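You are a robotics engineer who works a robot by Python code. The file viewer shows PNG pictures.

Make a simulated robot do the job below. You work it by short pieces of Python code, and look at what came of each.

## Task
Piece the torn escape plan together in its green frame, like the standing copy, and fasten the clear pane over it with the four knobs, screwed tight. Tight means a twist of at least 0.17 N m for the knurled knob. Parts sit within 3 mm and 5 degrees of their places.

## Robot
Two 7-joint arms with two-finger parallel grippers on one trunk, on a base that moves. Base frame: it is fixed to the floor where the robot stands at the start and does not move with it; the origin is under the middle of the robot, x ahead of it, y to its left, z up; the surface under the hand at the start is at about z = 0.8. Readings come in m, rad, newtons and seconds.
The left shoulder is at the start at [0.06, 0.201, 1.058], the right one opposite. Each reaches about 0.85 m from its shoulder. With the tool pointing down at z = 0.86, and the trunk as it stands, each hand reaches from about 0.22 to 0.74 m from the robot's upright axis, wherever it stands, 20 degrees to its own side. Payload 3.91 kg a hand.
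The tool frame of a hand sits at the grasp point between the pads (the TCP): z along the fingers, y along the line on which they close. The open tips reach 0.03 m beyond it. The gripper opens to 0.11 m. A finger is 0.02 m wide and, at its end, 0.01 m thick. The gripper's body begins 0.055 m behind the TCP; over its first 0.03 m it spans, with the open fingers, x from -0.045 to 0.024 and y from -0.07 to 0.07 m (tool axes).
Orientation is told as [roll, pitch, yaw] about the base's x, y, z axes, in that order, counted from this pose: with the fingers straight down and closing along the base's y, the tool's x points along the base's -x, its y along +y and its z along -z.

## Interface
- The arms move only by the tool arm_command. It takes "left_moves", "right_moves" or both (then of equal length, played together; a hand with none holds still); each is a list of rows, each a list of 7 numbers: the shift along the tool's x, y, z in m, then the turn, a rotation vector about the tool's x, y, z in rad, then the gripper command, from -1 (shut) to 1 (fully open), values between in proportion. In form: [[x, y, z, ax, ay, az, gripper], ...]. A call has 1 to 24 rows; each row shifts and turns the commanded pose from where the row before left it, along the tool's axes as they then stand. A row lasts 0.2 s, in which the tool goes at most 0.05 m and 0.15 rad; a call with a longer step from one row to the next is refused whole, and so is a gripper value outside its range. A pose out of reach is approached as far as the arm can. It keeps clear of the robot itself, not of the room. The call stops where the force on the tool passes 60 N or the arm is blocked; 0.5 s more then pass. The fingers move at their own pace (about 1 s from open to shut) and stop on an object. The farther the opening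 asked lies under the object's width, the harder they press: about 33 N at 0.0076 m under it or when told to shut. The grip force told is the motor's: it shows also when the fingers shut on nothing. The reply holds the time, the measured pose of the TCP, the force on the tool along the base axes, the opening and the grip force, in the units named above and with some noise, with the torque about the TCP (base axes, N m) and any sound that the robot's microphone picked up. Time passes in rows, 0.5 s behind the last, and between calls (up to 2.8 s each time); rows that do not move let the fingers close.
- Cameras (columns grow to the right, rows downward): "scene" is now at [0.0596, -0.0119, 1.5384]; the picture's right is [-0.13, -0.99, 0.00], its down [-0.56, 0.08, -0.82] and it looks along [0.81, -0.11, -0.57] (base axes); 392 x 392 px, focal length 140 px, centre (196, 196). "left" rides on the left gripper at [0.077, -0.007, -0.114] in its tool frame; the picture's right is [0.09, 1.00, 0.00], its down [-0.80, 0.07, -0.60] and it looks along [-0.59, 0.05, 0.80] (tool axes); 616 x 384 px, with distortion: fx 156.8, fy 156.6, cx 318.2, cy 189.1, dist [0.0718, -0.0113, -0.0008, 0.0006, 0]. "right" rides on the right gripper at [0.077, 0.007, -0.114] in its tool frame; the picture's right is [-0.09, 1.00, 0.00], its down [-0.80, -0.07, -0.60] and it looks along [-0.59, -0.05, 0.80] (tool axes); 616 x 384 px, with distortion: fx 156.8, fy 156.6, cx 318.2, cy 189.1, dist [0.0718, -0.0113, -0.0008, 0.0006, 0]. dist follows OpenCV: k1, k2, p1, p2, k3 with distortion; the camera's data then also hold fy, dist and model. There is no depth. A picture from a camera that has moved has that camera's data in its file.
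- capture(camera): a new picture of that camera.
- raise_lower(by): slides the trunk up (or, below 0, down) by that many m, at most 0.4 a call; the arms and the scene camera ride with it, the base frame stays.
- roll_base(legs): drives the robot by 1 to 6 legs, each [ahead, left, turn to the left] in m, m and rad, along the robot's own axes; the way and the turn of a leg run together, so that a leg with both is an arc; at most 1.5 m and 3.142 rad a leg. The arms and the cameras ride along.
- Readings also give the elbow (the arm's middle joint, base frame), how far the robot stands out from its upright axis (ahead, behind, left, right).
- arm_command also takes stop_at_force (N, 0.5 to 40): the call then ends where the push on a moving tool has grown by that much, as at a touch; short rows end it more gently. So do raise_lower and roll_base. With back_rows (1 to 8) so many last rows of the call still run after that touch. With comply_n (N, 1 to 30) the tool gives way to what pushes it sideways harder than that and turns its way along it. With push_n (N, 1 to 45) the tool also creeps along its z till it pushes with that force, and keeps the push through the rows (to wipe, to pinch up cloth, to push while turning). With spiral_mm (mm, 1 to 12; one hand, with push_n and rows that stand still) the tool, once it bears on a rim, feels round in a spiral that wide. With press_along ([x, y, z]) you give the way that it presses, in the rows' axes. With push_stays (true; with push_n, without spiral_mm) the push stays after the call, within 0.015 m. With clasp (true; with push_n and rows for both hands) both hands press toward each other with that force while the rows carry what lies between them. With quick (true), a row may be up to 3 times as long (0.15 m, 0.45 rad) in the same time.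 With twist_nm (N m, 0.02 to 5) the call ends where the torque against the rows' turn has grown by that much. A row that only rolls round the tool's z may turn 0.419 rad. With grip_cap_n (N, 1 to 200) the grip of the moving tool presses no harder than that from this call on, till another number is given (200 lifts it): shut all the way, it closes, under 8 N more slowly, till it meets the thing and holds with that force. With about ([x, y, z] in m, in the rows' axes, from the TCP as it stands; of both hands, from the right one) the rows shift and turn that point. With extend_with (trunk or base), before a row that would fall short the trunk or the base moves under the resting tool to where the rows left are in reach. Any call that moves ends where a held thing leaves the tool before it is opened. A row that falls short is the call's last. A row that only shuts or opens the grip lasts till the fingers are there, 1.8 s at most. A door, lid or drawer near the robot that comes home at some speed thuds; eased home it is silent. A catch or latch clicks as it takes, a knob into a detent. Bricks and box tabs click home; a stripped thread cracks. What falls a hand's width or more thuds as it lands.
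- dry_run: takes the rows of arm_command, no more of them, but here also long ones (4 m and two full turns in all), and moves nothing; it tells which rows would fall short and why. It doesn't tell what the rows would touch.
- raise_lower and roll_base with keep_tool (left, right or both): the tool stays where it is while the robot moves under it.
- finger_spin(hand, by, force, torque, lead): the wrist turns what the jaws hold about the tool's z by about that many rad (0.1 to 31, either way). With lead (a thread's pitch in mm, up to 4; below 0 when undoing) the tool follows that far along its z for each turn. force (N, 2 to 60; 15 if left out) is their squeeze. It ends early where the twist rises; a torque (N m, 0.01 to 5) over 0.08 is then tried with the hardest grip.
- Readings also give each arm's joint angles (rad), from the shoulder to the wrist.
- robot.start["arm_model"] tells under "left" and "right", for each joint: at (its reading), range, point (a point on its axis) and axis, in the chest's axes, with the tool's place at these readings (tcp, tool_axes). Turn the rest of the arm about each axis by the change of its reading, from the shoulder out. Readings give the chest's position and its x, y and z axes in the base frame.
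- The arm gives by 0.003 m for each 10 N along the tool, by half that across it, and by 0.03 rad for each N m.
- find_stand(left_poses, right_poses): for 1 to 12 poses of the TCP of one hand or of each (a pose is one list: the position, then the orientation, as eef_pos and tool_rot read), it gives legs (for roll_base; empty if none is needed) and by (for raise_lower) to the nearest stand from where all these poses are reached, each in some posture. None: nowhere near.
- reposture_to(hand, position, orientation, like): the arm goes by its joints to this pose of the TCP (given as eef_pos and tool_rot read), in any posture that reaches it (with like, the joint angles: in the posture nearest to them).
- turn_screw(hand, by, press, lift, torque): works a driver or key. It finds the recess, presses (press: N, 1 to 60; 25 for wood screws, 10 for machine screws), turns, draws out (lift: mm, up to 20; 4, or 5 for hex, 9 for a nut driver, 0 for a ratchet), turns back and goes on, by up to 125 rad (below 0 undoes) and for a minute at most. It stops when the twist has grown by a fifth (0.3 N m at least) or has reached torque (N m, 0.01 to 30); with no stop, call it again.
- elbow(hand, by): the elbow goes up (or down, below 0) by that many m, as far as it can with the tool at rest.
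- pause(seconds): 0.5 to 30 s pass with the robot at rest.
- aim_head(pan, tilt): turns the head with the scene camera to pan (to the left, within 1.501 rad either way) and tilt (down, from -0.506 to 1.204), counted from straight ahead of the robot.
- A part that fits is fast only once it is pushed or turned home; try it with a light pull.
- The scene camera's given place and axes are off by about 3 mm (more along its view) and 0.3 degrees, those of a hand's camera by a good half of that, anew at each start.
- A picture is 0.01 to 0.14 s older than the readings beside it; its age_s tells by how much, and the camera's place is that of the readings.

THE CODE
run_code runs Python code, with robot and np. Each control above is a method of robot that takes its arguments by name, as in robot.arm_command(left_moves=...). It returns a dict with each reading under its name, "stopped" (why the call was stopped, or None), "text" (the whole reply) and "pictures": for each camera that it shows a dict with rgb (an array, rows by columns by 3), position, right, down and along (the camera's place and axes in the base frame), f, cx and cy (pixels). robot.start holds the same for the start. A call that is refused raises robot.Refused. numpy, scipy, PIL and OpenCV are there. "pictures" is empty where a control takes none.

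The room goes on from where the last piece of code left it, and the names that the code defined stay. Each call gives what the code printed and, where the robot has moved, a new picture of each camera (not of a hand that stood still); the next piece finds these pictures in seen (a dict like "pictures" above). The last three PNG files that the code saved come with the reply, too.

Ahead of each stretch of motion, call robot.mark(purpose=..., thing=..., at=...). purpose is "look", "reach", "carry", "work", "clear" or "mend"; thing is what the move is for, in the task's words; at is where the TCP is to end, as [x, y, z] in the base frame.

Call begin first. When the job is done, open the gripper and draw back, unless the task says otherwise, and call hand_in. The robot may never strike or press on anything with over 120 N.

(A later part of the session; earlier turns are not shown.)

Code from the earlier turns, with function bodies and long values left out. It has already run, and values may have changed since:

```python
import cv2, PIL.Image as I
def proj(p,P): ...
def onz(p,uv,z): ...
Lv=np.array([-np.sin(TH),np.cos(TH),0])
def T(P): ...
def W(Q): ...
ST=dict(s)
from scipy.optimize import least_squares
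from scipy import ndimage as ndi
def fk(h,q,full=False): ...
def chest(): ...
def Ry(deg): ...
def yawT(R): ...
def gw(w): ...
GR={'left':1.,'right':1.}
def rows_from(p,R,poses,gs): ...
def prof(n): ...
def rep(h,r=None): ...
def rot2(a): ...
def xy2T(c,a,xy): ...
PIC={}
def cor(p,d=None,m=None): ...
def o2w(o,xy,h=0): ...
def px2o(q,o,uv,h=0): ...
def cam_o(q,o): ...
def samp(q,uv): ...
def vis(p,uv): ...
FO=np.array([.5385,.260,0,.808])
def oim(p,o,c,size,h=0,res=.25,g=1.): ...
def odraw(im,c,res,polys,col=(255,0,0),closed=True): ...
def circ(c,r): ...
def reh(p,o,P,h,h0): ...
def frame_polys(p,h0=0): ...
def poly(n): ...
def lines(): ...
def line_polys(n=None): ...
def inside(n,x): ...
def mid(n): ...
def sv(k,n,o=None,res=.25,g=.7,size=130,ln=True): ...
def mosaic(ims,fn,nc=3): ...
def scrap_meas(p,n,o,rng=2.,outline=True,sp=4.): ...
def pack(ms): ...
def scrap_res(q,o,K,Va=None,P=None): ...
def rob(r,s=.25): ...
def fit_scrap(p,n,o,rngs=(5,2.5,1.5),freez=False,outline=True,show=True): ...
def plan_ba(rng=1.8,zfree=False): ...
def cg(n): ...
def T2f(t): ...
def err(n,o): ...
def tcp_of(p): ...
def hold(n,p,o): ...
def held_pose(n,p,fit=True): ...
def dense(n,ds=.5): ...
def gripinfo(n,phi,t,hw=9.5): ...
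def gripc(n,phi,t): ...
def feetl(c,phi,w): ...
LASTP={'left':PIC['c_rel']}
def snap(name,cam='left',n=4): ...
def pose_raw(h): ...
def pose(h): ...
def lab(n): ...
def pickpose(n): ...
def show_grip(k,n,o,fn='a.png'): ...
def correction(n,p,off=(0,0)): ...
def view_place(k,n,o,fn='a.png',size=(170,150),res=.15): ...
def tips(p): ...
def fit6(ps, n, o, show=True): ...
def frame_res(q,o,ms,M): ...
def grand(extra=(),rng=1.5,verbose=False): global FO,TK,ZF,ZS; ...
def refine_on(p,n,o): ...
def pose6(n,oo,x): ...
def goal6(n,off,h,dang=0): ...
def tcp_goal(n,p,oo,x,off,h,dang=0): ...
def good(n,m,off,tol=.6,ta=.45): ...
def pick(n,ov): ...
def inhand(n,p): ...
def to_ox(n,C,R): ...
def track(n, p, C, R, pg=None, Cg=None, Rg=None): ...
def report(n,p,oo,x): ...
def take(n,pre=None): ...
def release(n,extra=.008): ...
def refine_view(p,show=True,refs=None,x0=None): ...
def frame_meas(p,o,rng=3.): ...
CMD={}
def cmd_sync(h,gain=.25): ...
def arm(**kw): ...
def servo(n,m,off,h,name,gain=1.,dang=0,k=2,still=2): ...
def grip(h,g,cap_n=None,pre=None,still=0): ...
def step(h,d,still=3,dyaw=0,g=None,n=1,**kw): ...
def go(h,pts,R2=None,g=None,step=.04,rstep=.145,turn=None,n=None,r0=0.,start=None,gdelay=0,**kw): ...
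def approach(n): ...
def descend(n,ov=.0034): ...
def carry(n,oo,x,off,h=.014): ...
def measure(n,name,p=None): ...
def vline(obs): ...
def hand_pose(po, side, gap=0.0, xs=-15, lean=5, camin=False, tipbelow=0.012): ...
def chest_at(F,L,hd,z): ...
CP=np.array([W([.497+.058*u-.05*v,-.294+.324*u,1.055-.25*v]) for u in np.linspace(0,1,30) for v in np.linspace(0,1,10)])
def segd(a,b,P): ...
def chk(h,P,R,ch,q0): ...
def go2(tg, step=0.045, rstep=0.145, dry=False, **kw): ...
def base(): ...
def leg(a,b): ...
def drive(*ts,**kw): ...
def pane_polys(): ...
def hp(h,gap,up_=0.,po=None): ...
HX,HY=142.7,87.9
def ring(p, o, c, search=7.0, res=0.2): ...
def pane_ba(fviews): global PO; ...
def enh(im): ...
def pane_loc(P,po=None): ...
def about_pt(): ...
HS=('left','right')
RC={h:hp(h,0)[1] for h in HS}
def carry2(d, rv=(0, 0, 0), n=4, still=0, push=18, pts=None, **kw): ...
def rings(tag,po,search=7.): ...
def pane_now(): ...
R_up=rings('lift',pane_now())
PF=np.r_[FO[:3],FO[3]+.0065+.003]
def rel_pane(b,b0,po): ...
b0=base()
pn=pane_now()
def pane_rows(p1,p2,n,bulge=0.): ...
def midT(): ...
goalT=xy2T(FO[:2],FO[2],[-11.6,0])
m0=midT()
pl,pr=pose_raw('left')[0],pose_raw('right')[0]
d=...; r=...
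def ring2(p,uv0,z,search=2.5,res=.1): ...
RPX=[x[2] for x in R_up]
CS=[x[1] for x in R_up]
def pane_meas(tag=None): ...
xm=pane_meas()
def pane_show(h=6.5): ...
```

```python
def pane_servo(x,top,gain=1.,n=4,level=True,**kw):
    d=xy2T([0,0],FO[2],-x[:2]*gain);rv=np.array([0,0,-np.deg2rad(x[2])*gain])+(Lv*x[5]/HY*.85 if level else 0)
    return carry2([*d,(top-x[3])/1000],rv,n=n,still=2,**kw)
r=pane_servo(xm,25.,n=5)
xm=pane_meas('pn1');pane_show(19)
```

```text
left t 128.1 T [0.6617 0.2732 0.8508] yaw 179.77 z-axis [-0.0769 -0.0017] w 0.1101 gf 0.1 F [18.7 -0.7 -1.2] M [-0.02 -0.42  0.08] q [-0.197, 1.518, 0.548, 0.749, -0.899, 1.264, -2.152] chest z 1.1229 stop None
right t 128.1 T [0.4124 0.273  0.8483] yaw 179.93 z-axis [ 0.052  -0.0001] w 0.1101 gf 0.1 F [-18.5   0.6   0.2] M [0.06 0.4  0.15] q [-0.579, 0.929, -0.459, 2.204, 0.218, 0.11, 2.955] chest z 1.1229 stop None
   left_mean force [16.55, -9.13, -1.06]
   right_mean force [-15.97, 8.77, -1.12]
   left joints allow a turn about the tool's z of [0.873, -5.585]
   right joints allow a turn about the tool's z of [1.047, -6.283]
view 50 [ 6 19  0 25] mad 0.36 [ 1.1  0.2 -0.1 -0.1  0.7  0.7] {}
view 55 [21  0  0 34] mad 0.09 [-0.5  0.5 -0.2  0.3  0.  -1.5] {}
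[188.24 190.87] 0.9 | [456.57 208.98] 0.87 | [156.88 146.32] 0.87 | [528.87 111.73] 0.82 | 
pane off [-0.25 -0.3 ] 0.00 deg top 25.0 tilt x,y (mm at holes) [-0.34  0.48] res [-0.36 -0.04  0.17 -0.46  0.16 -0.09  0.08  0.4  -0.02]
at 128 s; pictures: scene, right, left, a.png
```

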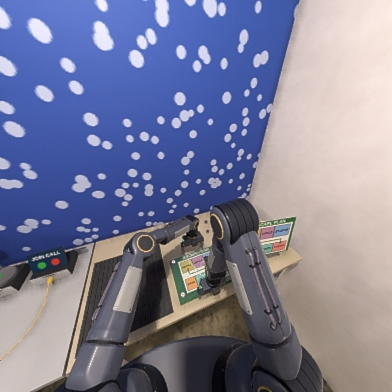

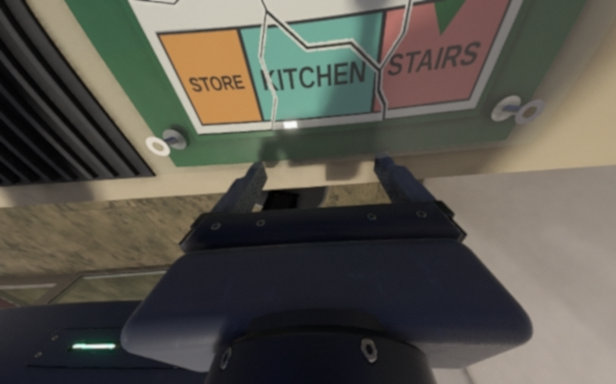

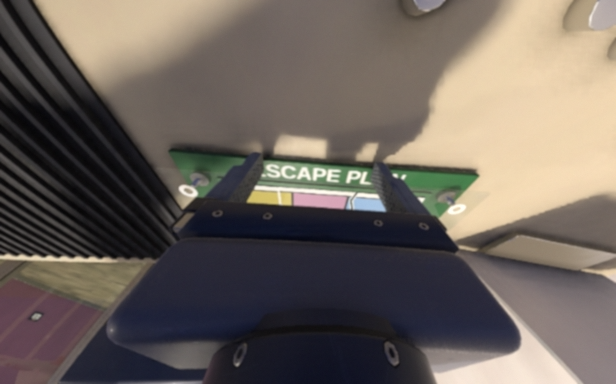

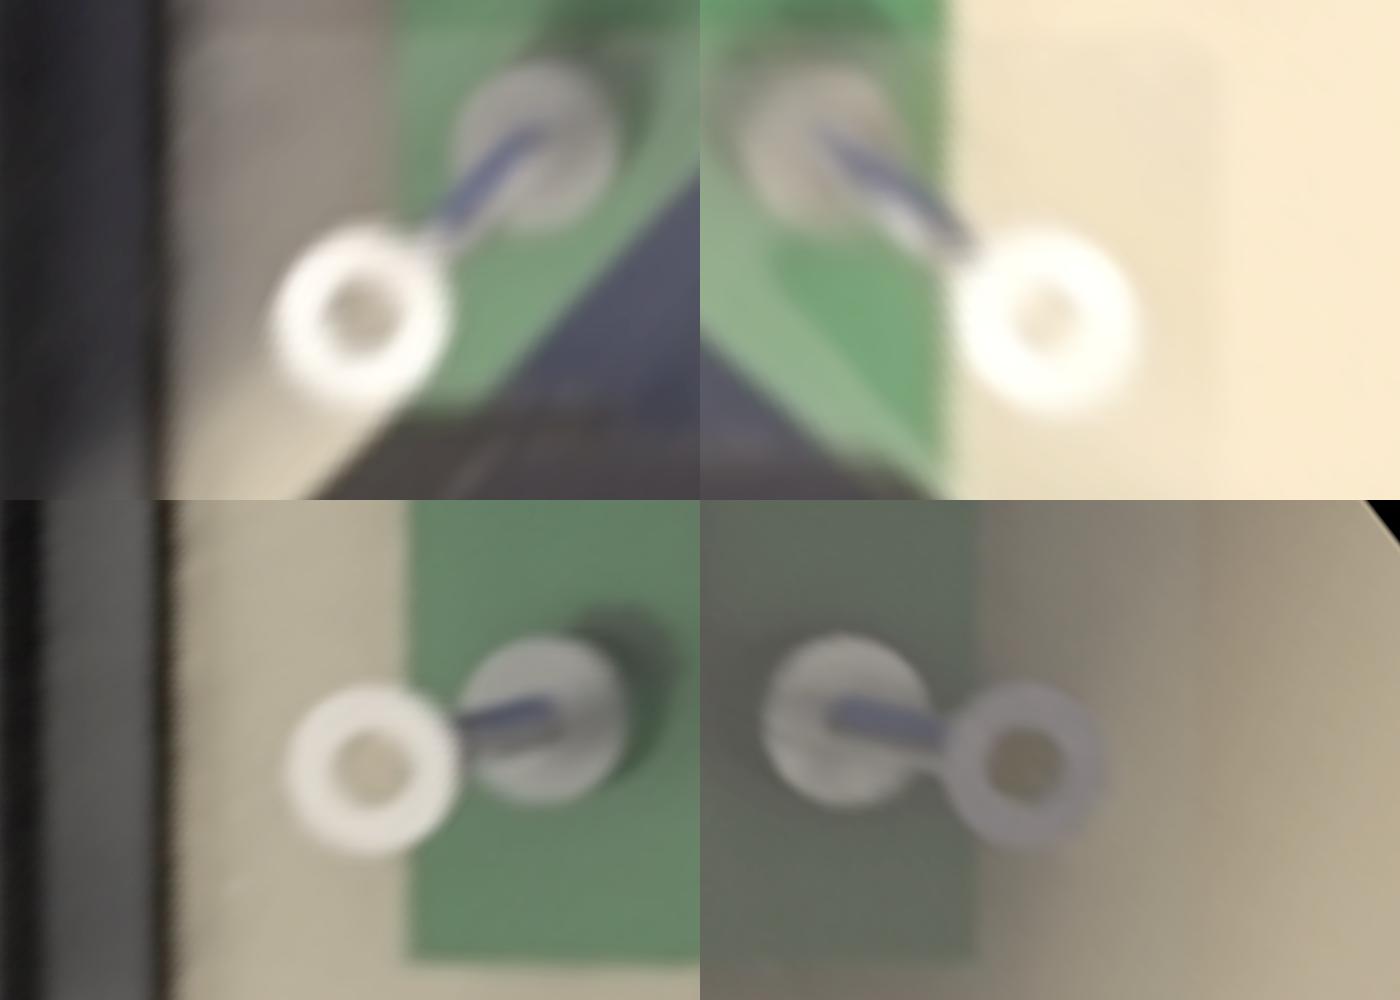

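```python
r=pane_servo(xm,17.5,n=4,gain=.7)
if max(r['left_mean force'][2],r['right_mean force'][2])<0:
    r=carry2([0,0,-.0042],n=3,still=2)
pl_=snap('pn2l','left',5);pr_=snap('pn2r','right',5);pane_show(12)
```

```text
left t 129.4 T [0.6605 0.2726 0.8432] yaw 179.76 z-axis [-0.0769  0.0003] w 0.1101 gf 0.2 F [17.3 -1.1 -1. ] M [ 0.05 -0.36  0.09] q [-0.197, 1.534, 0.543, 0.738, -0.901, 1.257, -2.155] chest z 1.1229 stop None
right t 129.4 T [0.4131 0.2745 0.8431] yaw 179.82 z-axis [0.04   0.0009] w 0.1101 gf 0.0 F [-17.4   1.6  -0.5] M [-0.05  0.35  0.14] q [-0.564, 0.949, -0.449, 2.19, 0.222, 0.108, 2.95] chest z 1.1229 stop None
   left_mean force [15.81, -8.08, -0.89]
   right_mean force [-15.66, 8.5, -1.18]
   left joints allow a turn about the tool's z of [0.873, -5.585]
   right joints allow a turn about the tool's z of [1.047, -6.283]
left t 130.7 T [0.6619 0.2723 0.8392] yaw 179.77 z-axis [-0.0769 -0.0017] w 0.1101 gf 0.0 F [17.6 -1.1  1.8] M [ 0.07 -0.31  0.07] q [-0.197, 1.541, 0.541, 0.733, -0.901, 1.253, -2.157] chest z 1.1218 stop None
right t 130.7 T [0.4132 0.2729 0.84  ] yaw 179.70 z-axis [ 0.04   -0.0012] w 0.1101 gf 0.0 F [-18.6   0.4   2. ] M [-0.07  0.39  0.17] q [-0.557, 0.962, -0.445, 2.187, 0.223, 0.101, 2.948] chest z 1.1218 stop None
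   left_mean force [15.94, -8.13, 1.35]
   right_mean force [-16.86, 8.44, 2.26]
   left joints allow a turn about the tool's z of [0.873, -5.585]
   right joints allow a turn about the tool's z of [1.047, -6.283]
at 131 s; pictures: scene, right, left, a.png
```

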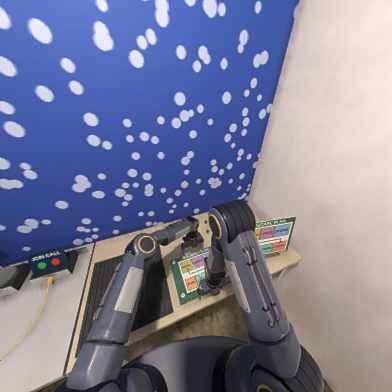

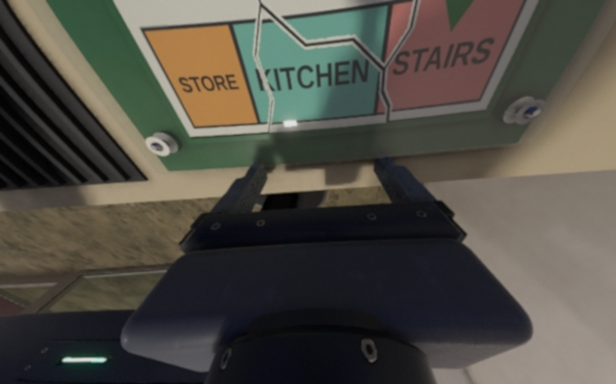

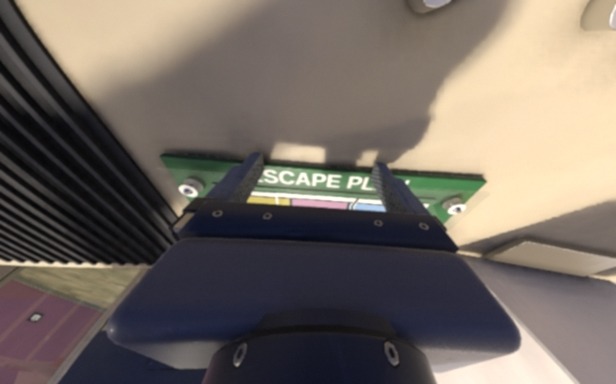

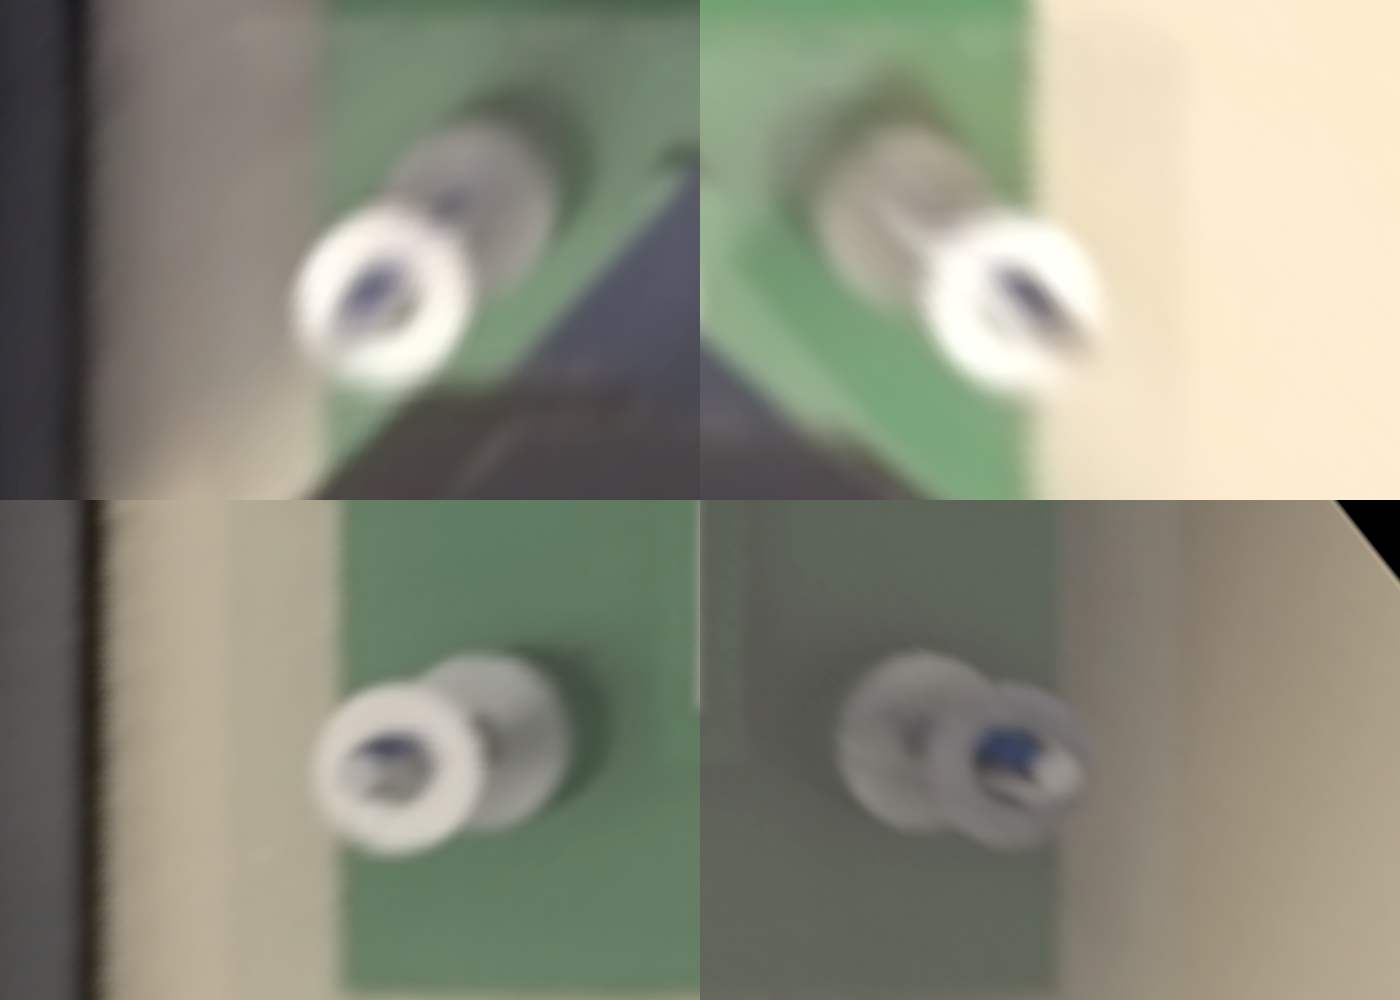

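```python
robot.mark(purpose='clear',thing='clear pane',at=(pose_raw('right')[0]+W([-.008,0,.002])).tolist())
rows={h+'_moves':rows_from(np.zeros(3),RC[h],[(W([sg*a,0,b])/1000,RC[h]) for a,b in((1.5,.3),(2.8,.6),(4,.8),(6.5,1.2),(11,2))],[1.]*5) for h,sg in(('left',1),('right',-1))}
r=arm(**rows);rep('left');rep('right',r)
pl_=snap('pn3l','left',5);pr_=snap('pn3r','right',5);pane_show(10)
```

```text
left t 132.0 T [0.6634 0.2706 0.8396] yaw 178.95 z-axis [-0.1058  0.0029] w 0.1095 gf 0.0 F [-2.   2.8  4.2] M [-0.19  0.1  -0.15] q [-0.208, 1.571, 0.553, 0.656, -0.881, 1.299, -2.215] chest z 1.1218 stop None
right t 132.0 T [0.4107 0.2726 0.8433] yaw 179.48 z-axis [0.069  0.0014] w 0.1101 gf 0.1 F [-0.4  0.4  0.6] M [ 0.02 -0.01  0.02] q [-0.55, 0.948, -0.438, 2.213, 0.229, 0.056, 2.941] chest z 1.1218 stop None
   left joints allow a turn about the tool's z of [0.698, -5.411]
   right joints allow a turn about the tool's z of [1.222, -6.283]
at 132 s; pictures: scene, a.png
```

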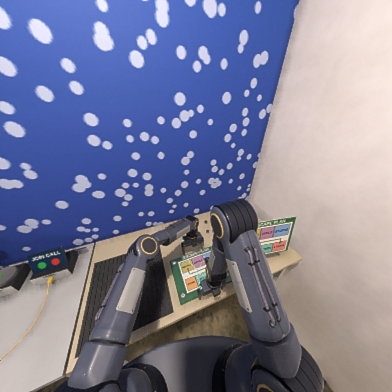

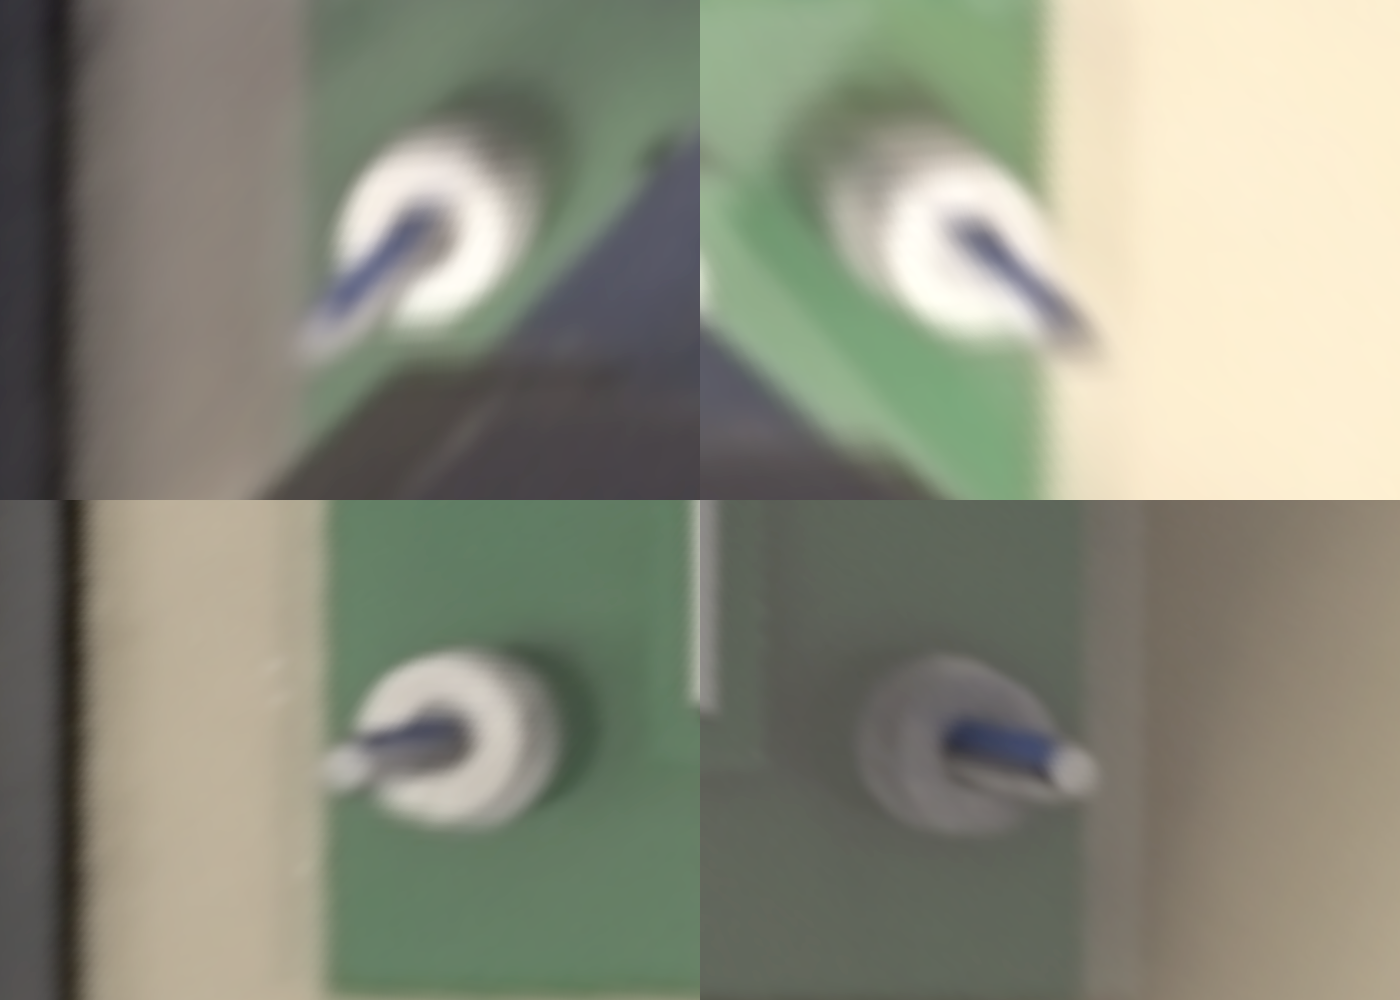

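```python
KN=[np.array([.776,.221]),np.array([.774,.116]),np.array([.763,.069]),np.array([.864,.088])]
def knob_polys(p,c,r=10,z0=.8015,z1=.8155,h0=None):
    o=np.array([*c,0,z1]);return [circ([0,0],r),reh(p,o,circ([0,0],r),(z0-z1)*1000,0)]
ims=[]
for k,i in(('pane_l',0),('pane_l',1),('pane_l',2),('pane_l',3),('blue_rel',0),('pane_l2',1),('pane_l2',2),('pane_l2',3),('ovl',0),('drvr',1),('drvr',2),('claspl',2)):
    o=np.array([*KN[i],0,.8155]);ims.append(odraw(oim(PIC[k],o,[0,0],(45,45),0,.12,.8),[0,0],.12,knob_polys(PIC[k],KN[i])))
mosaic(ims,'a.png',4)
S3=np.array([.175,.25,5.]);STUD={k:xy2T(FO[:2],FO[2],np.array(v)*[HX,HY]) for k,v in dict(FL=(-1,1),FR=(1,1),NL=(-1,-1),NR=(1,-1)).items()}
for h,l in dict(right=[KN[3],KN[2],KN[1],STUD['FL'],STUD['FR'],STUD['NL']],left=[KN[0],STUD['NR']]).items():
    for c in l:
        q,e,el,dc,_=chk(h,W([*c,.838]),Ry(-90),chest_at(*S3,1.122),[0,1.1,0,1.,-.3,1.,1.7] if h=='right' else [-.1,1.3,.4,.9,-.8,1.1,-1]);print(h,c,q.round(2),round(e,4),el,round(dc,3))
```

```text
right [0.864 0.088] [ 0.06  1.38 -0.07  0.62 -0.31  1.13  1.72] 0.0 [0.5847 0.0447 1.1753] 0.115
right [0.763 0.069] [ 0.04  1.08 -0.12  1.3  -0.36  0.77  1.82] 0.0 [0.5535 0.015  1.2679] 0.144
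right [0.774 0.116] [-0.04  1.14 -0.11  1.22 -0.35  0.81  1.89] 0.0 [0.5601 0.0442 1.2586] 0.154
right [0.6264 0.4026] [-0.65  1.32 -0.1   1.3  -0.27  0.75  2.49] 0.0 [0.4969 0.2329 1.2706] 0.256
right [0.6247 0.1172] [-0.19  0.93 -0.24  1.87 -0.42  0.4   2.09] 0.0 [0.5178 0.0562 1.3298] 0.099
right [0.4506 0.4036] [-1.    1.21 -0.13  1.78 -0.19  0.44  2.78] 0.0 [0.4034 0.2783 1.3248] 0.302
left [0.776 0.221] [-0.29  1.55  0.39  0.68 -0.79  1.18 -0.92] 0.0 [0.5461 0.3957 1.1613] 0.286
left [0.4489 0.1182] [-0.74  1.27  0.29  1.75 -0.92  0.65  0.1 ] 0.0 [0.467  0.306  1.2916] 0.108
at 132 s; pictures: a.png
```

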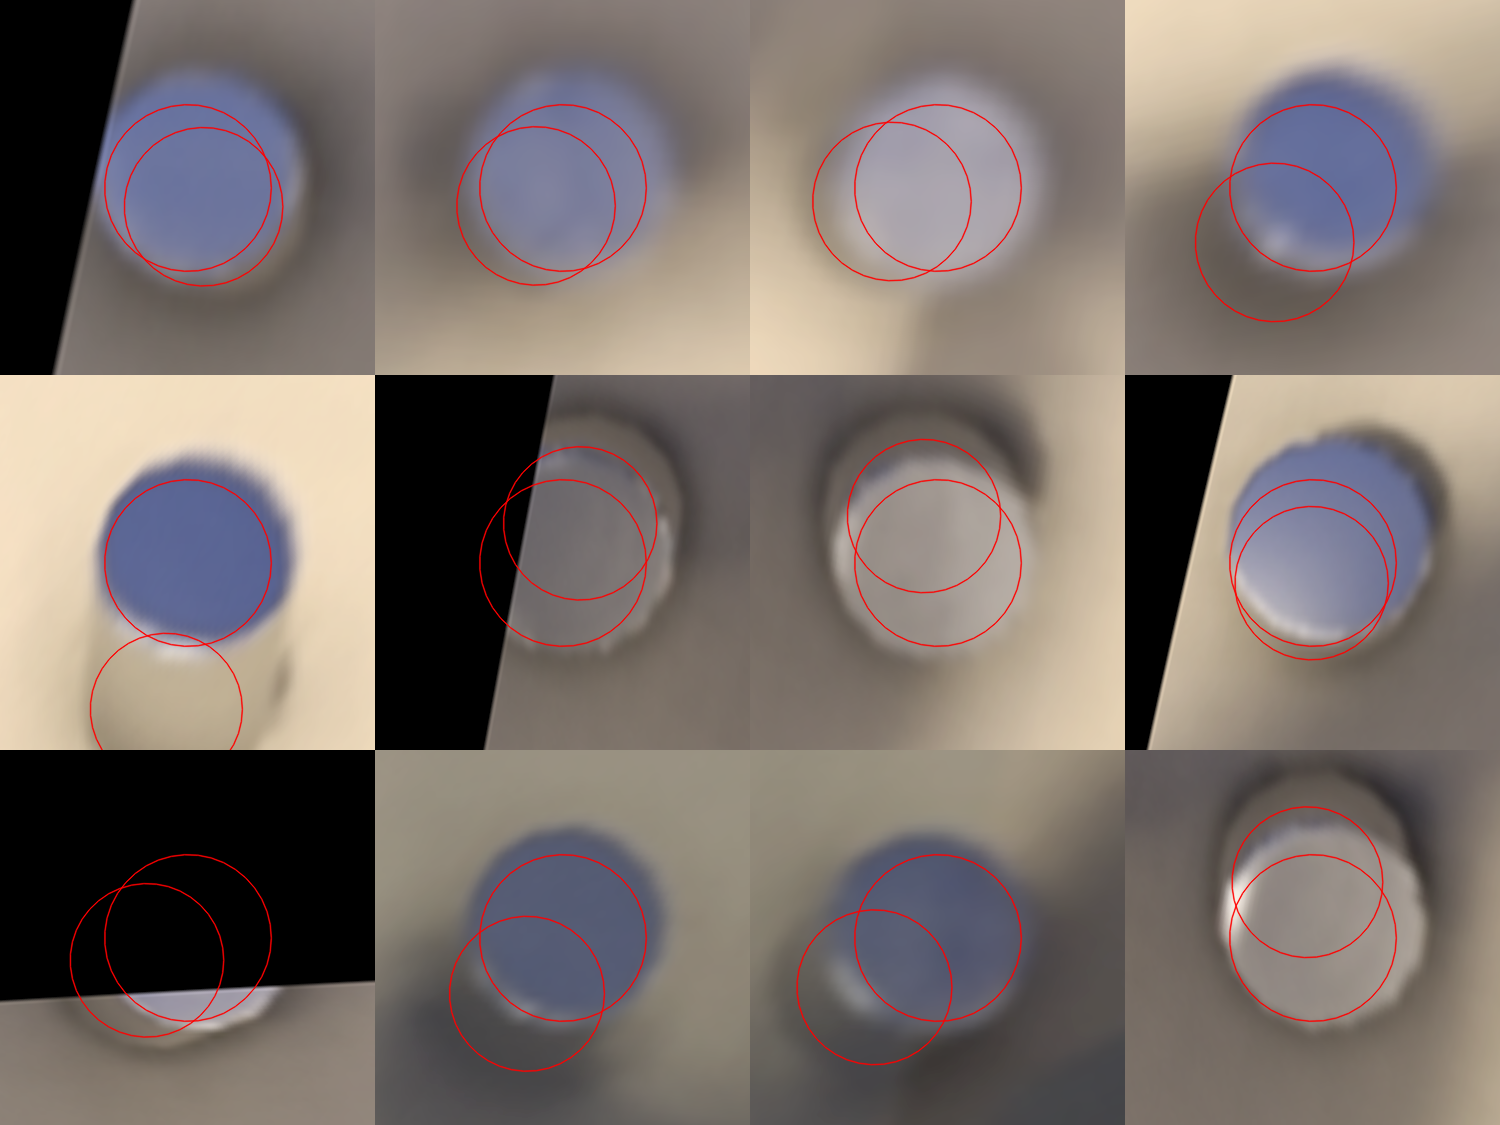

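```python
KN=[np.array([.7772,.220]),np.array([.7756,.1153]),np.array([.764,.069]),np.array([.867,.0858])]
b0=base()
def back(c,yaw): return np.array([*(b0[:2]+rot2(b0[2]-S3[2])@(np.array(c)-S3[:2]))]),yaw+b0[2]-S3[2]
cr,yr=back([.74,.15],-90);cl,yl=back([.56,.62],-90);print(cr,yr,cl,yl)
q,e,el,dc,_=chk('right',W([*cr,.91]),Ry(yr),chest(),ST['right_joint angles']);P_,R_,pts_,_=fk('right',q,True);dm=[]
for u in np.linspace(0,1,8):
    c,Rc=chest_at(*(b0+(S3-b0)*u),1.122);w=pts_@Rc.T+c;dm.append(min(segd(w[1],w[3],CP),segd(w[3],w[5],CP),segd(w[5],Rc@P_+c,CP)))
print(np.round(dm,3))
CMD.clear()
tl,tr=T(pose_raw('left')[0]),T(pose_raw('right')[0])
tg=dict(left=dict(pts=[W(tl+[.005,0,.09]),W([*cl,.95])],R=Ry(yl),turn=yl+180,r0=.1,g=gw(.045),gdelay=2),
        right=dict(pts=[W(tr+[-.005,0,.075]),W([*cr,.91])],R=Ry(yr),turn=yr+180,r0=.12,g=gw(.045),gdelay=3))
txt=go2(tg,dry=True);print(txt)
if min(dm)>.11 and 'every row' in txt[0]:
    robot.mark(purpose='clear',thing='clear pane',at=W([*cr,.91]).tolist())
    r=go2(tg,grip_cap_n=200)
    pl_=snap('pn4r','right',5)
    robot.mark(purpose='reach',thing='first knob',at=W([*KN[3],.835]).tolist())
    if not r['stopped']: r=drive(S3)
```

```text
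[0.6053 0.1923] -109.30383428938289 [0.5908 0.6954] -109.30383428938289
[0.164 0.165 0.17  0.177 0.18  0.183 0.187 0.192]
('every row is in reach', 13)
left t 135.3 T [0.5892 0.6962 0.9498] yaw -109.30 z-axis [0.0007 0.0019] w 0.0445 gf 0.0 F [-0.3  1.   0.3] M [-0.02 -0.02  0.02] q [0.56, 0.497, 0.333, 1.904, -0.723, 0.799, -1.408] chest z 1.123 stop None
right t 135.3 T [0.6075 0.193  0.9087] yaw -109.24 z-axis [0.0013 0.0006] w 0.0454 gf 0.0 F [-0.1  0.2 -0.7] M [ 0.04 -0.01  0.03] q [-0.326, 0.988, -0.396, 1.408, -0.03, 0.813, 1.773] chest z 1.123 stop None
   left joints allow a turn about the tool's z of [1.745, -5.934]
   right joints allow a turn about the tool's z of [1.92, -5.411]
base [0.1714 0.2522 4.7757] [0.614, 0.287, 0.456, 0.29] None
left t 137.4 T [0.5621 0.6192 0.9496] yaw -90.28 z-axis [-0.002  0.002] w 0.0445 gf 0.1 F [0.4 0.3 0.3] M [-0.02  0.02  0.01] q [0.56, 0.499, 0.333, 1.902, -0.723, 0.799, -1.408] chest z 1.1223 stop None
right t 137.4 T [0.7406 0.1479 0.9085] yaw -90.22 z-axis [0.002 0.001] w 0.0454 gf 0.0 F [ 0.3 -0.2  0. ] M [-0.01  0.   -0.01] q [-0.325, 0.99, -0.396, 1.407, -0.03, 0.813, 1.772] chest z 1.1223 stop None
at 137 s; pictures: scene, right, left
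```

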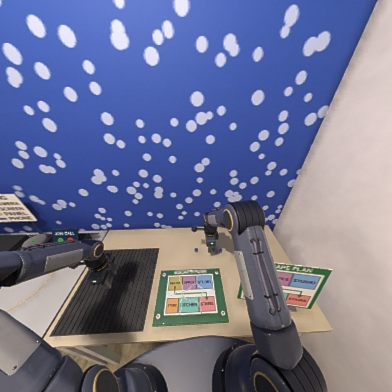

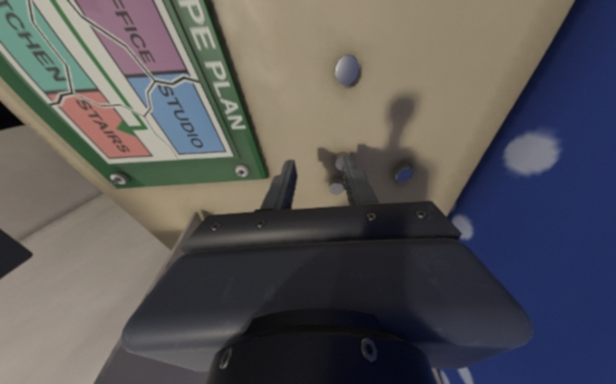

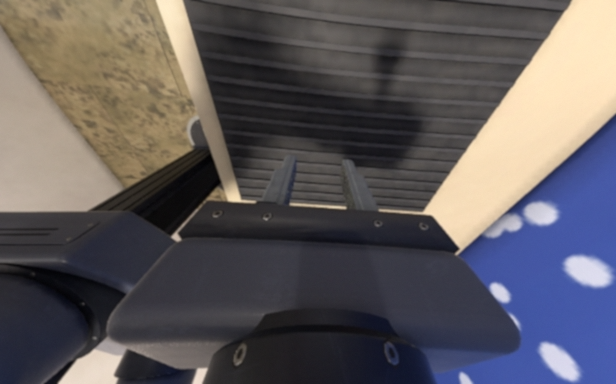

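```python
p=snap('k_pre','right');refine_view(p,refs=[])
def knob_view(p,c,z=.8155,size=70,res=.07,extra=True):
    tp,tR=tcp_of(p);o=np.array([*c,yawT(tR),z]);im=oim(p,o,[0,0],(size,size),0,res,.7);odraw(im,[0,0],res,[circ([0,0],12)])
    w=p['st'][p['cam']+'_grip_width']/2
    if extra:
        for sg in(1,-1):odraw(im,[0,0],res,[px2o(cor(p),o,proj(cor(p),tp+np.array([[.01,sg*w,.01],[.01,sg*w,.03],[-.01,sg*w,.03],[-.01,sg*w,.01]])@tR.T))],(0,255,255),False)
    return im
def knob_fit(p,c,z=.8155,search=4.,freez=False):
    q=cor(p);a=np.arange(0,2*np.pi,.1);nn=np.stack([np.cos(a),np.sin(a)],-1);best=None
    o=np.array([*c,0,z]);cam=cam_o(q,o);wt=np.where(nn@cam/np.linalg.norm(cam)>.3,.5,1.)
    def score(x):
        uv=proj(q,o2w(o,x[:2]+nn[None]*(x[2]+np.array([-.7,.7]))[:,None,None]));v=np.log(samp(q,uv)+10);d=v[0]-v[1]
        return (np.minimum(np.abs(d).max(-1),.3)*wt*vis(p,uv).all(0)).sum()
    g=np.arange(-search,search+.01,.5);x=max(([i,j,12.2] for i in g for j in g),key=lambda x:score(np.array(x)))
    g=np.arange(-.5,.51,.1);x=max(([x[0]+i,x[1]+j,r_] for i in g for j in g for r_ in(11.8,12,12.2,12.4,12.6)),key=lambda x:score(np.array(x)))
    print('knob shift',np.round(x,2));return xy2T(c,0,x[:2])
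h='right';k=3
r=go(h,[W([*KN[k],.89]),W([*KN[k],.854])],Ry(-90))
p=snap('k3_hover',h);c=knob_fit(p,KN[k]);I.fromarray(knob_view(p,c)).save('a.png');print(c,T(tcp_of(p)[0]))
```

```text
view 85 [43 18  0 24] mad 0.11 [-0.6 -0.3  1.   0.1  0.9 -0.1] {}
right t 139.1 T [0.8679 0.088  0.8531] yaw -90.22 z-axis [0.    0.001] w 0.0454 gf 0.1 F [0.1 0.3 0.3] M [-0.   -0.04 -0.01] q [-0.031, 1.37, -0.36, 0.63, 0.003, 1.138, 1.618] chest z 1.1223 stop None
   right joints allow a turn about the tool's z of [1.571, -4.887]
knob shift [-1.9  1.9 12.4]
[0.8689 0.0877] [0.8692 0.0874 0.8536]
at 139 s; pictures: scene, right, a.png
```

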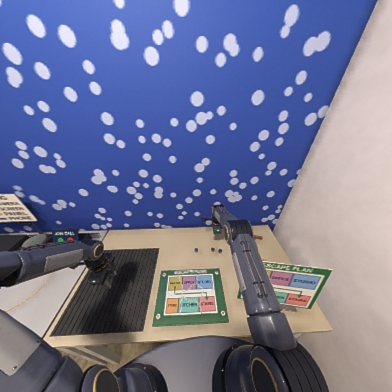

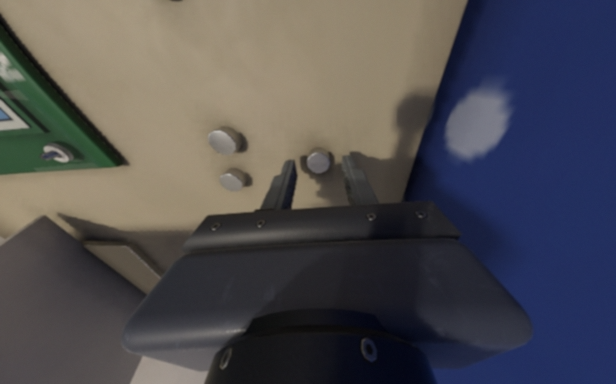

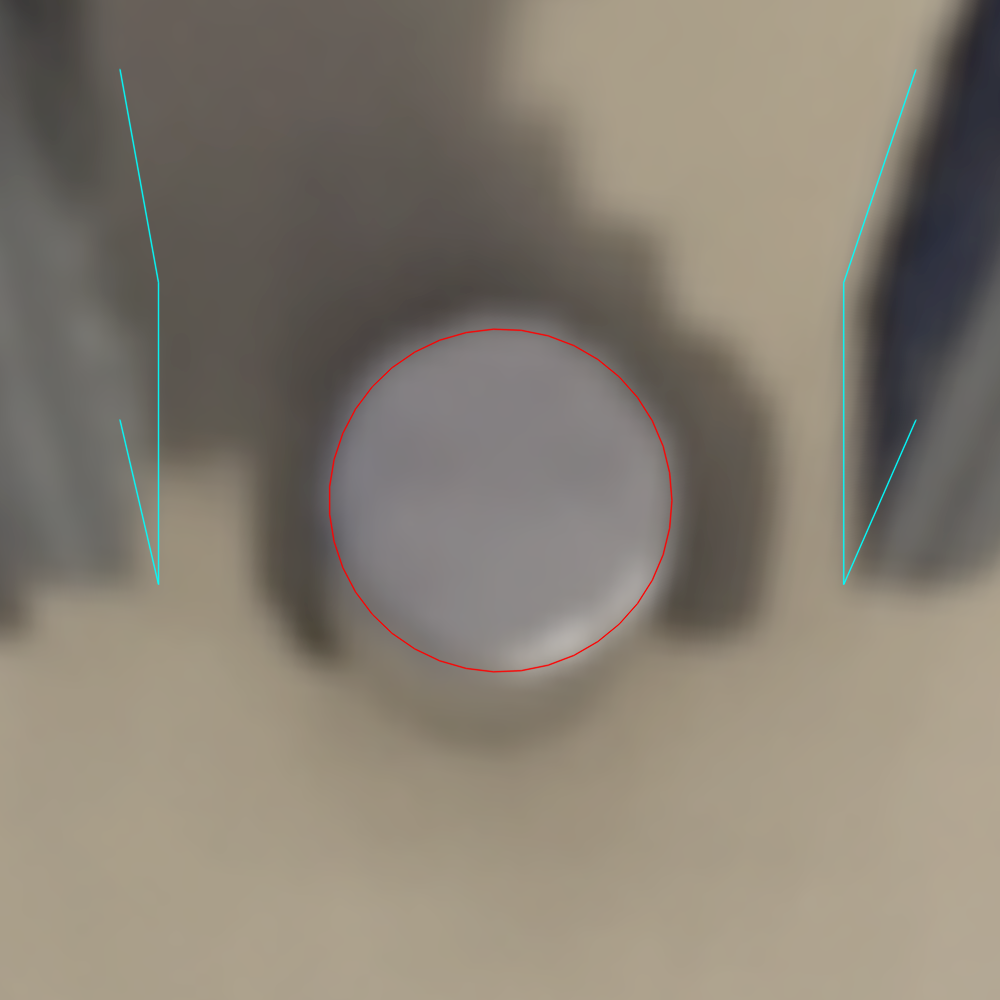

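```python
def knob_take(h,k,c):
    r=go(h,[W([*c,.8355])],Ry(-90),n=3,start=tcp_of(LASTP[h]),g=gw(.038))
    p=snap(f'k{k}_low',h);c=knob_fit(p,c);t=T(tcp_of(p)[0]);e=c-t[:2];print('off',e*1000,t[2])
    r=grip(h,-1,20,pre=[e[0]*.7,e[1]*.8,0] if abs(e[1])>.0006 or abs(e[0])>.002 else None)
    p=snap(f'k{k}_grip',h);tp,tR=tcp_of(p);c=knob_fit(p,T(tp)[:2]);I.fromarray(knob_view(p,c)).save('a.png')
    kt=tR.T@(W([*c,.8155])-tp);print('knob top in tool',kt*1000);return kt
kt=knob_take(h,k,c)
```

```text
right t 139.9 T [0.8668 0.0869 0.8347] yaw -89.99 z-axis [-0.001 -0.   ] w 0.0387 gf 0.0 F [-0.4 -0.6  0.3] M [-0.02  0.06  0.01] q [-0.019, 1.405, -0.358, 0.611, 0.003, 1.121, 1.611] chest z 1.1223 stop None
   right joints allow a turn about the tool's z of [1.571, -4.887]
knob shift [ 0.3 -2.  12.6]
off [0.1512 1.2539] 0.8347723231985889
right t 141.0 T [0.8664 0.0866 0.836 ] yaw -89.99 z-axis [-0.003 -0.002] w 0.0243 gf 13.8 F [ 0.   0.1 -0.3] M [-0.   -0.02  0.01] q [-0.021, 1.405, -0.358, 0.611, 0.002, 1.124, 1.614] chest z 1.1223 stop None
   right joints allow a turn about the tool's z of [1.571, -4.887]
knob shift [ 2. -1. 12.]
knob top in tool [-1.9628 -0.9572 21.444 ]
at 141 s; pictures: scene, right, a.png
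```

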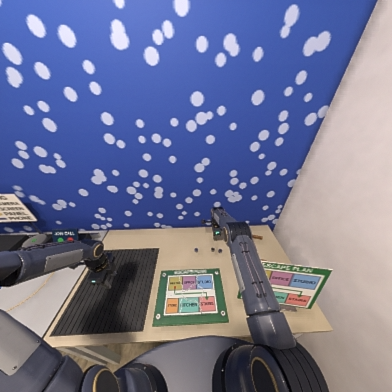

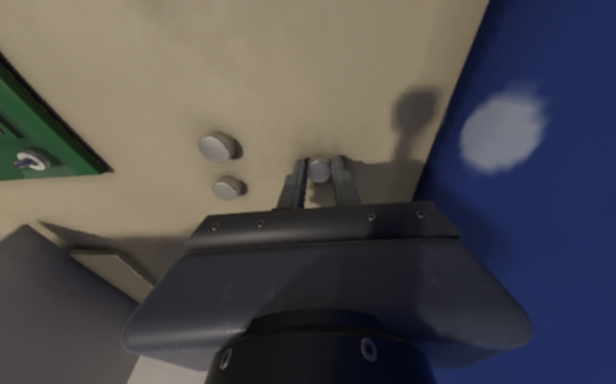

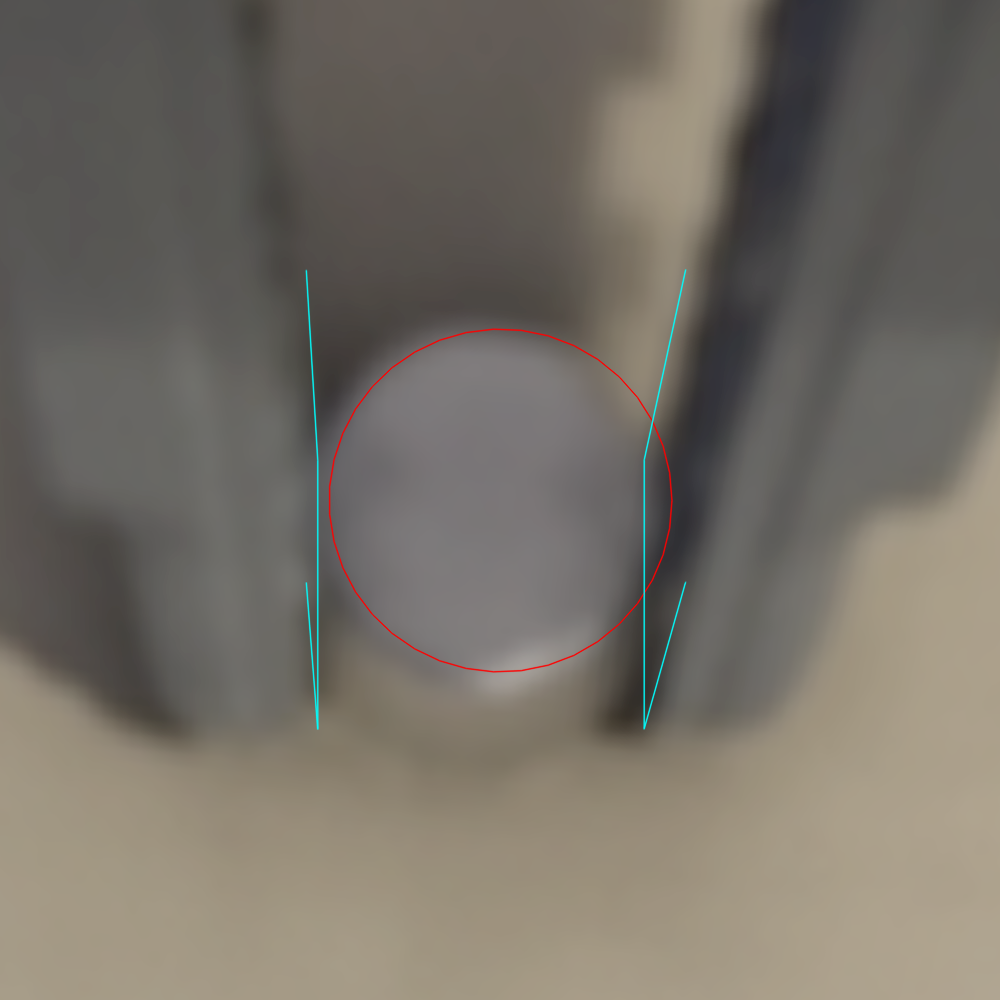

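```python
KNAME={3:'first knob',2:'second knob',1:'third knob',0:'fourth knob'}
def knob_carry(h,k,sd,yaw=-90):
    t=T(pose(h)[0]);robot.mark(purpose='carry',thing=KNAME[k],at=W([*STUD[sd],.86]).tolist())
    r=go(h,[W([*t[:2],.895]),W([*STUD[sd],.90]),W([*STUD[sd],.872])],Ry(yaw),step=.04,r0=.1)
    return stud_meas(h,sd,f'k{k}_over')
def stud_meas(h,sd,name):
    p=snap(name,h);refine_view(p,refs=[]);tp,tR=tcp_of(p);kb=T(tp+tR@[KX,0,.034]);e=STUD[sd]-kb[:2]
    print('stud - knob (mm)',(e*1000).round(2),'knob bottom over stud top %.1f'%((kb[2]-FO[3]-.019)*1000),'axis',T(tR[:,2])[:2])
    o=np.array([*STUD[sd],yawT(tR),FO[3]+.0095]);im=oim(p,o,[0,10],(70,70),0,.07,.7);kc=np.array([-(kb[1]-o[1]),kb[0]-o[0]])@rot2(o[2])*1000;hb=(kb[2]-o[3])*1000
    odraw(im,[0,10],.07,[circ([0,0],8),circ([0,0],2.5),reh(p,o,circ([0,0],2.5),9.5,0)],(255,255,0));odraw(im,[0,10],.07,[reh(p,o,circ(kc,12.3),hb,0),reh(p,o,circ(kc,12.3),hb+14,0)]);I.fromarray(im).save('b.png');return e,kb[2]-FO[3]-.019
KX=-.0008;sd='FL'
e,hz=knob_carry(h,k,sd,-70)
```

```text
right t 144.0 T [0.6259 0.4009 0.872 ] yaw -69.88 z-axis [ 0.0013 -0.0006] w 0.0242 gf 19.1 F [-0.5 -0.1  0. ] M [ 0.01  0.03 -0.01] q [-0.771, 1.241, -0.272, 1.356, -0.028, 0.768, 1.977] chest z 1.1229 stop None
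   right joints allow a turn about the tool's z of [1.571, -5.585]
view 79 [32 28  0 19] mad 0.05 [ 0.8  0.3 -0.   0.   0.1  0.9] {}
stud - knob (mm) [0.73 2.72] knob bottom over stud top 9.6 axis [0.0017 0.0016]
at 144 s; pictures: scene, right, b.png
```

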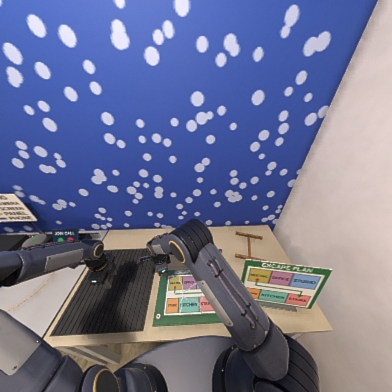

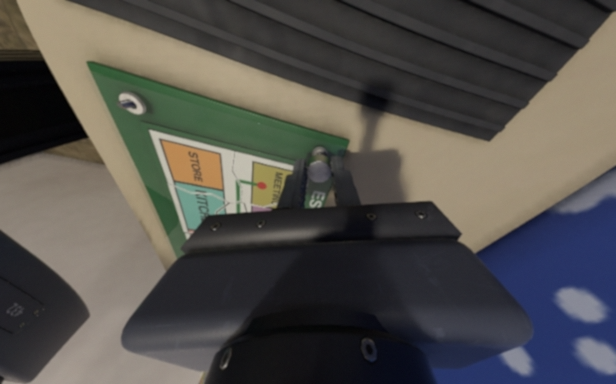

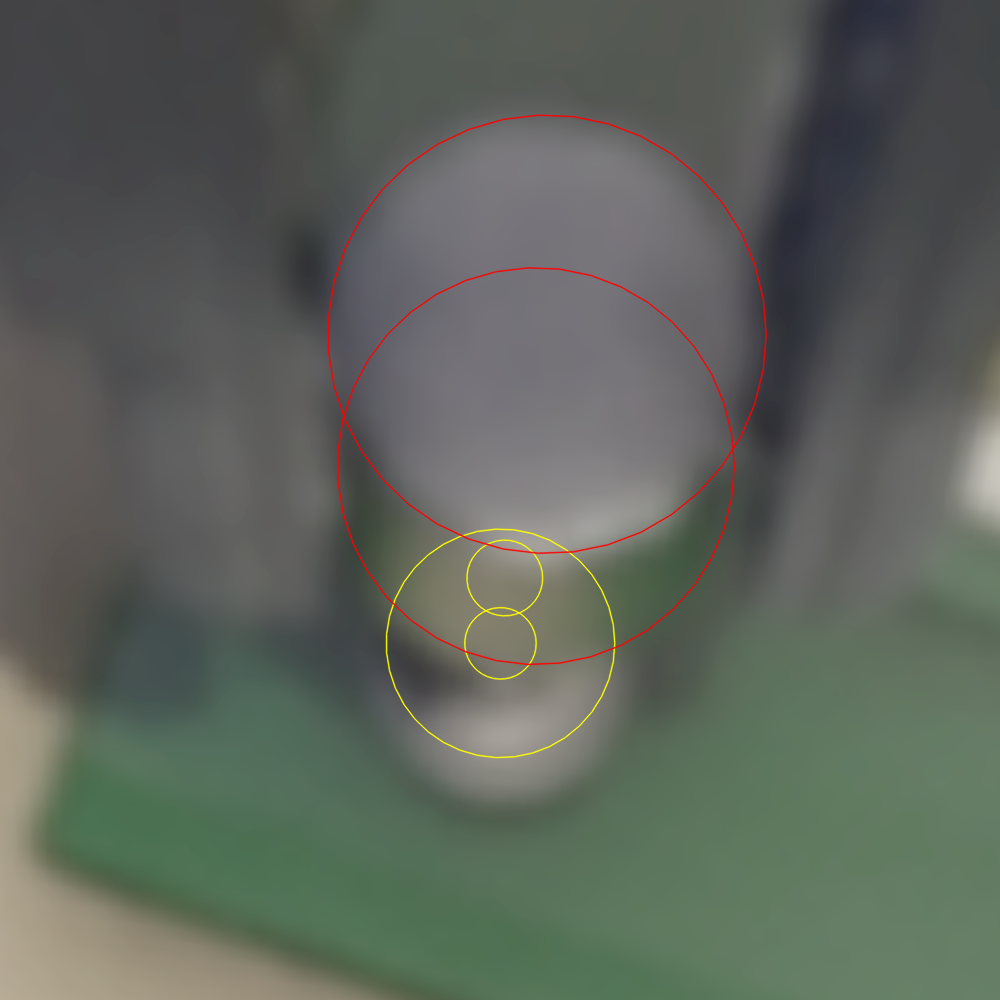

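```python
KX=-.0005
e,hz=stud_meas(h,sd,f'k{k}_over')
r=step(h,[*e,-(hz-.002)],still=0,n=2)
e,hz=stud_meas(h,sd,f'k{k}_near')
def knob_down(h,e,depth):
    tp,tR=pose(h);n=int(np.ceil(depth/.0012))
    rows=rows_from(tp,tR,[(tp+W([*(e*.7),-.0012*(i+.3)]),tR) for i in range(n+1)],[GR[h]]*(n+1))
    r=arm(**{h+'_moves':rows},stop_at_force=4.);rep(h,r);return r
if np.abs(e).max()<.0016:
    r=knob_down(h,e,.010)
    e,hz=stud_meas(h,sd,f'k{k}_on')
```

```text
view 79 [32 28  0 19] mad 0.05 [ 0.8  0.3 -0.   0.   0.1  0.9] {}
stud - knob (mm) [0.84 2.45] knob bottom over stud top 9.6 axis [0.0017 0.0016]
right t 144.7 T [0.6261 0.4049 0.8643] yaw -69.88 z-axis [ 0.0013 -0.0006] w 0.0242 gf 19.1 F [-0.4  0.   0.1] M [ 0.01 -0.03 -0.01] q [-0.768, 1.265, -0.271, 1.339, -0.026, 0.764, 1.979] chest z 1.1228 stop None
   right joints allow a turn about the tool's z of [1.571, -5.585]
view 71 [31 28  0 12] mad 0.03 [ 0.9 -0.8  0.5 -0.   0.3  0.7] {}
stud - knob (mm) [-0.65 -0.75] knob bottom over stud top 2.3 axis [0.0013 0.0013]
right t 146.9 T [0.6253 0.4056 0.8579] yaw -69.88 z-axis [ 0.0003 -0.0009] w 0.0242 gf 19.4 F [-3.6 -0.9 -0.4] M [0.01 0.06 0.01] q [-0.763, 1.279, -0.271, 1.335, -0.024, 0.754, 1.977] chest z 1.1228 stop stopped in row 8 (right hand): the force on the tool changed by as much as was asked; the commanded pose now lies on the row's line, as far along as the tool got
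   right joints allow a turn about the tool's z of [1.571, -5.585]
   stopped in row 8 (right hand) the force on the tool changed by as much as was asked; the commanded pose now lies on the row's line, as far along as the tool got
view 69 [31 28  0 10] mad 0.06 [-0.3  0.6  0.1  1.5  1.2 -1.1] {}
stud - knob (mm) [ 0.76 -1.13] knob bottom over stud top -4.5 axis [0.0002 0.001 ]
at 147 s; pictures: scene, right, b.png
```

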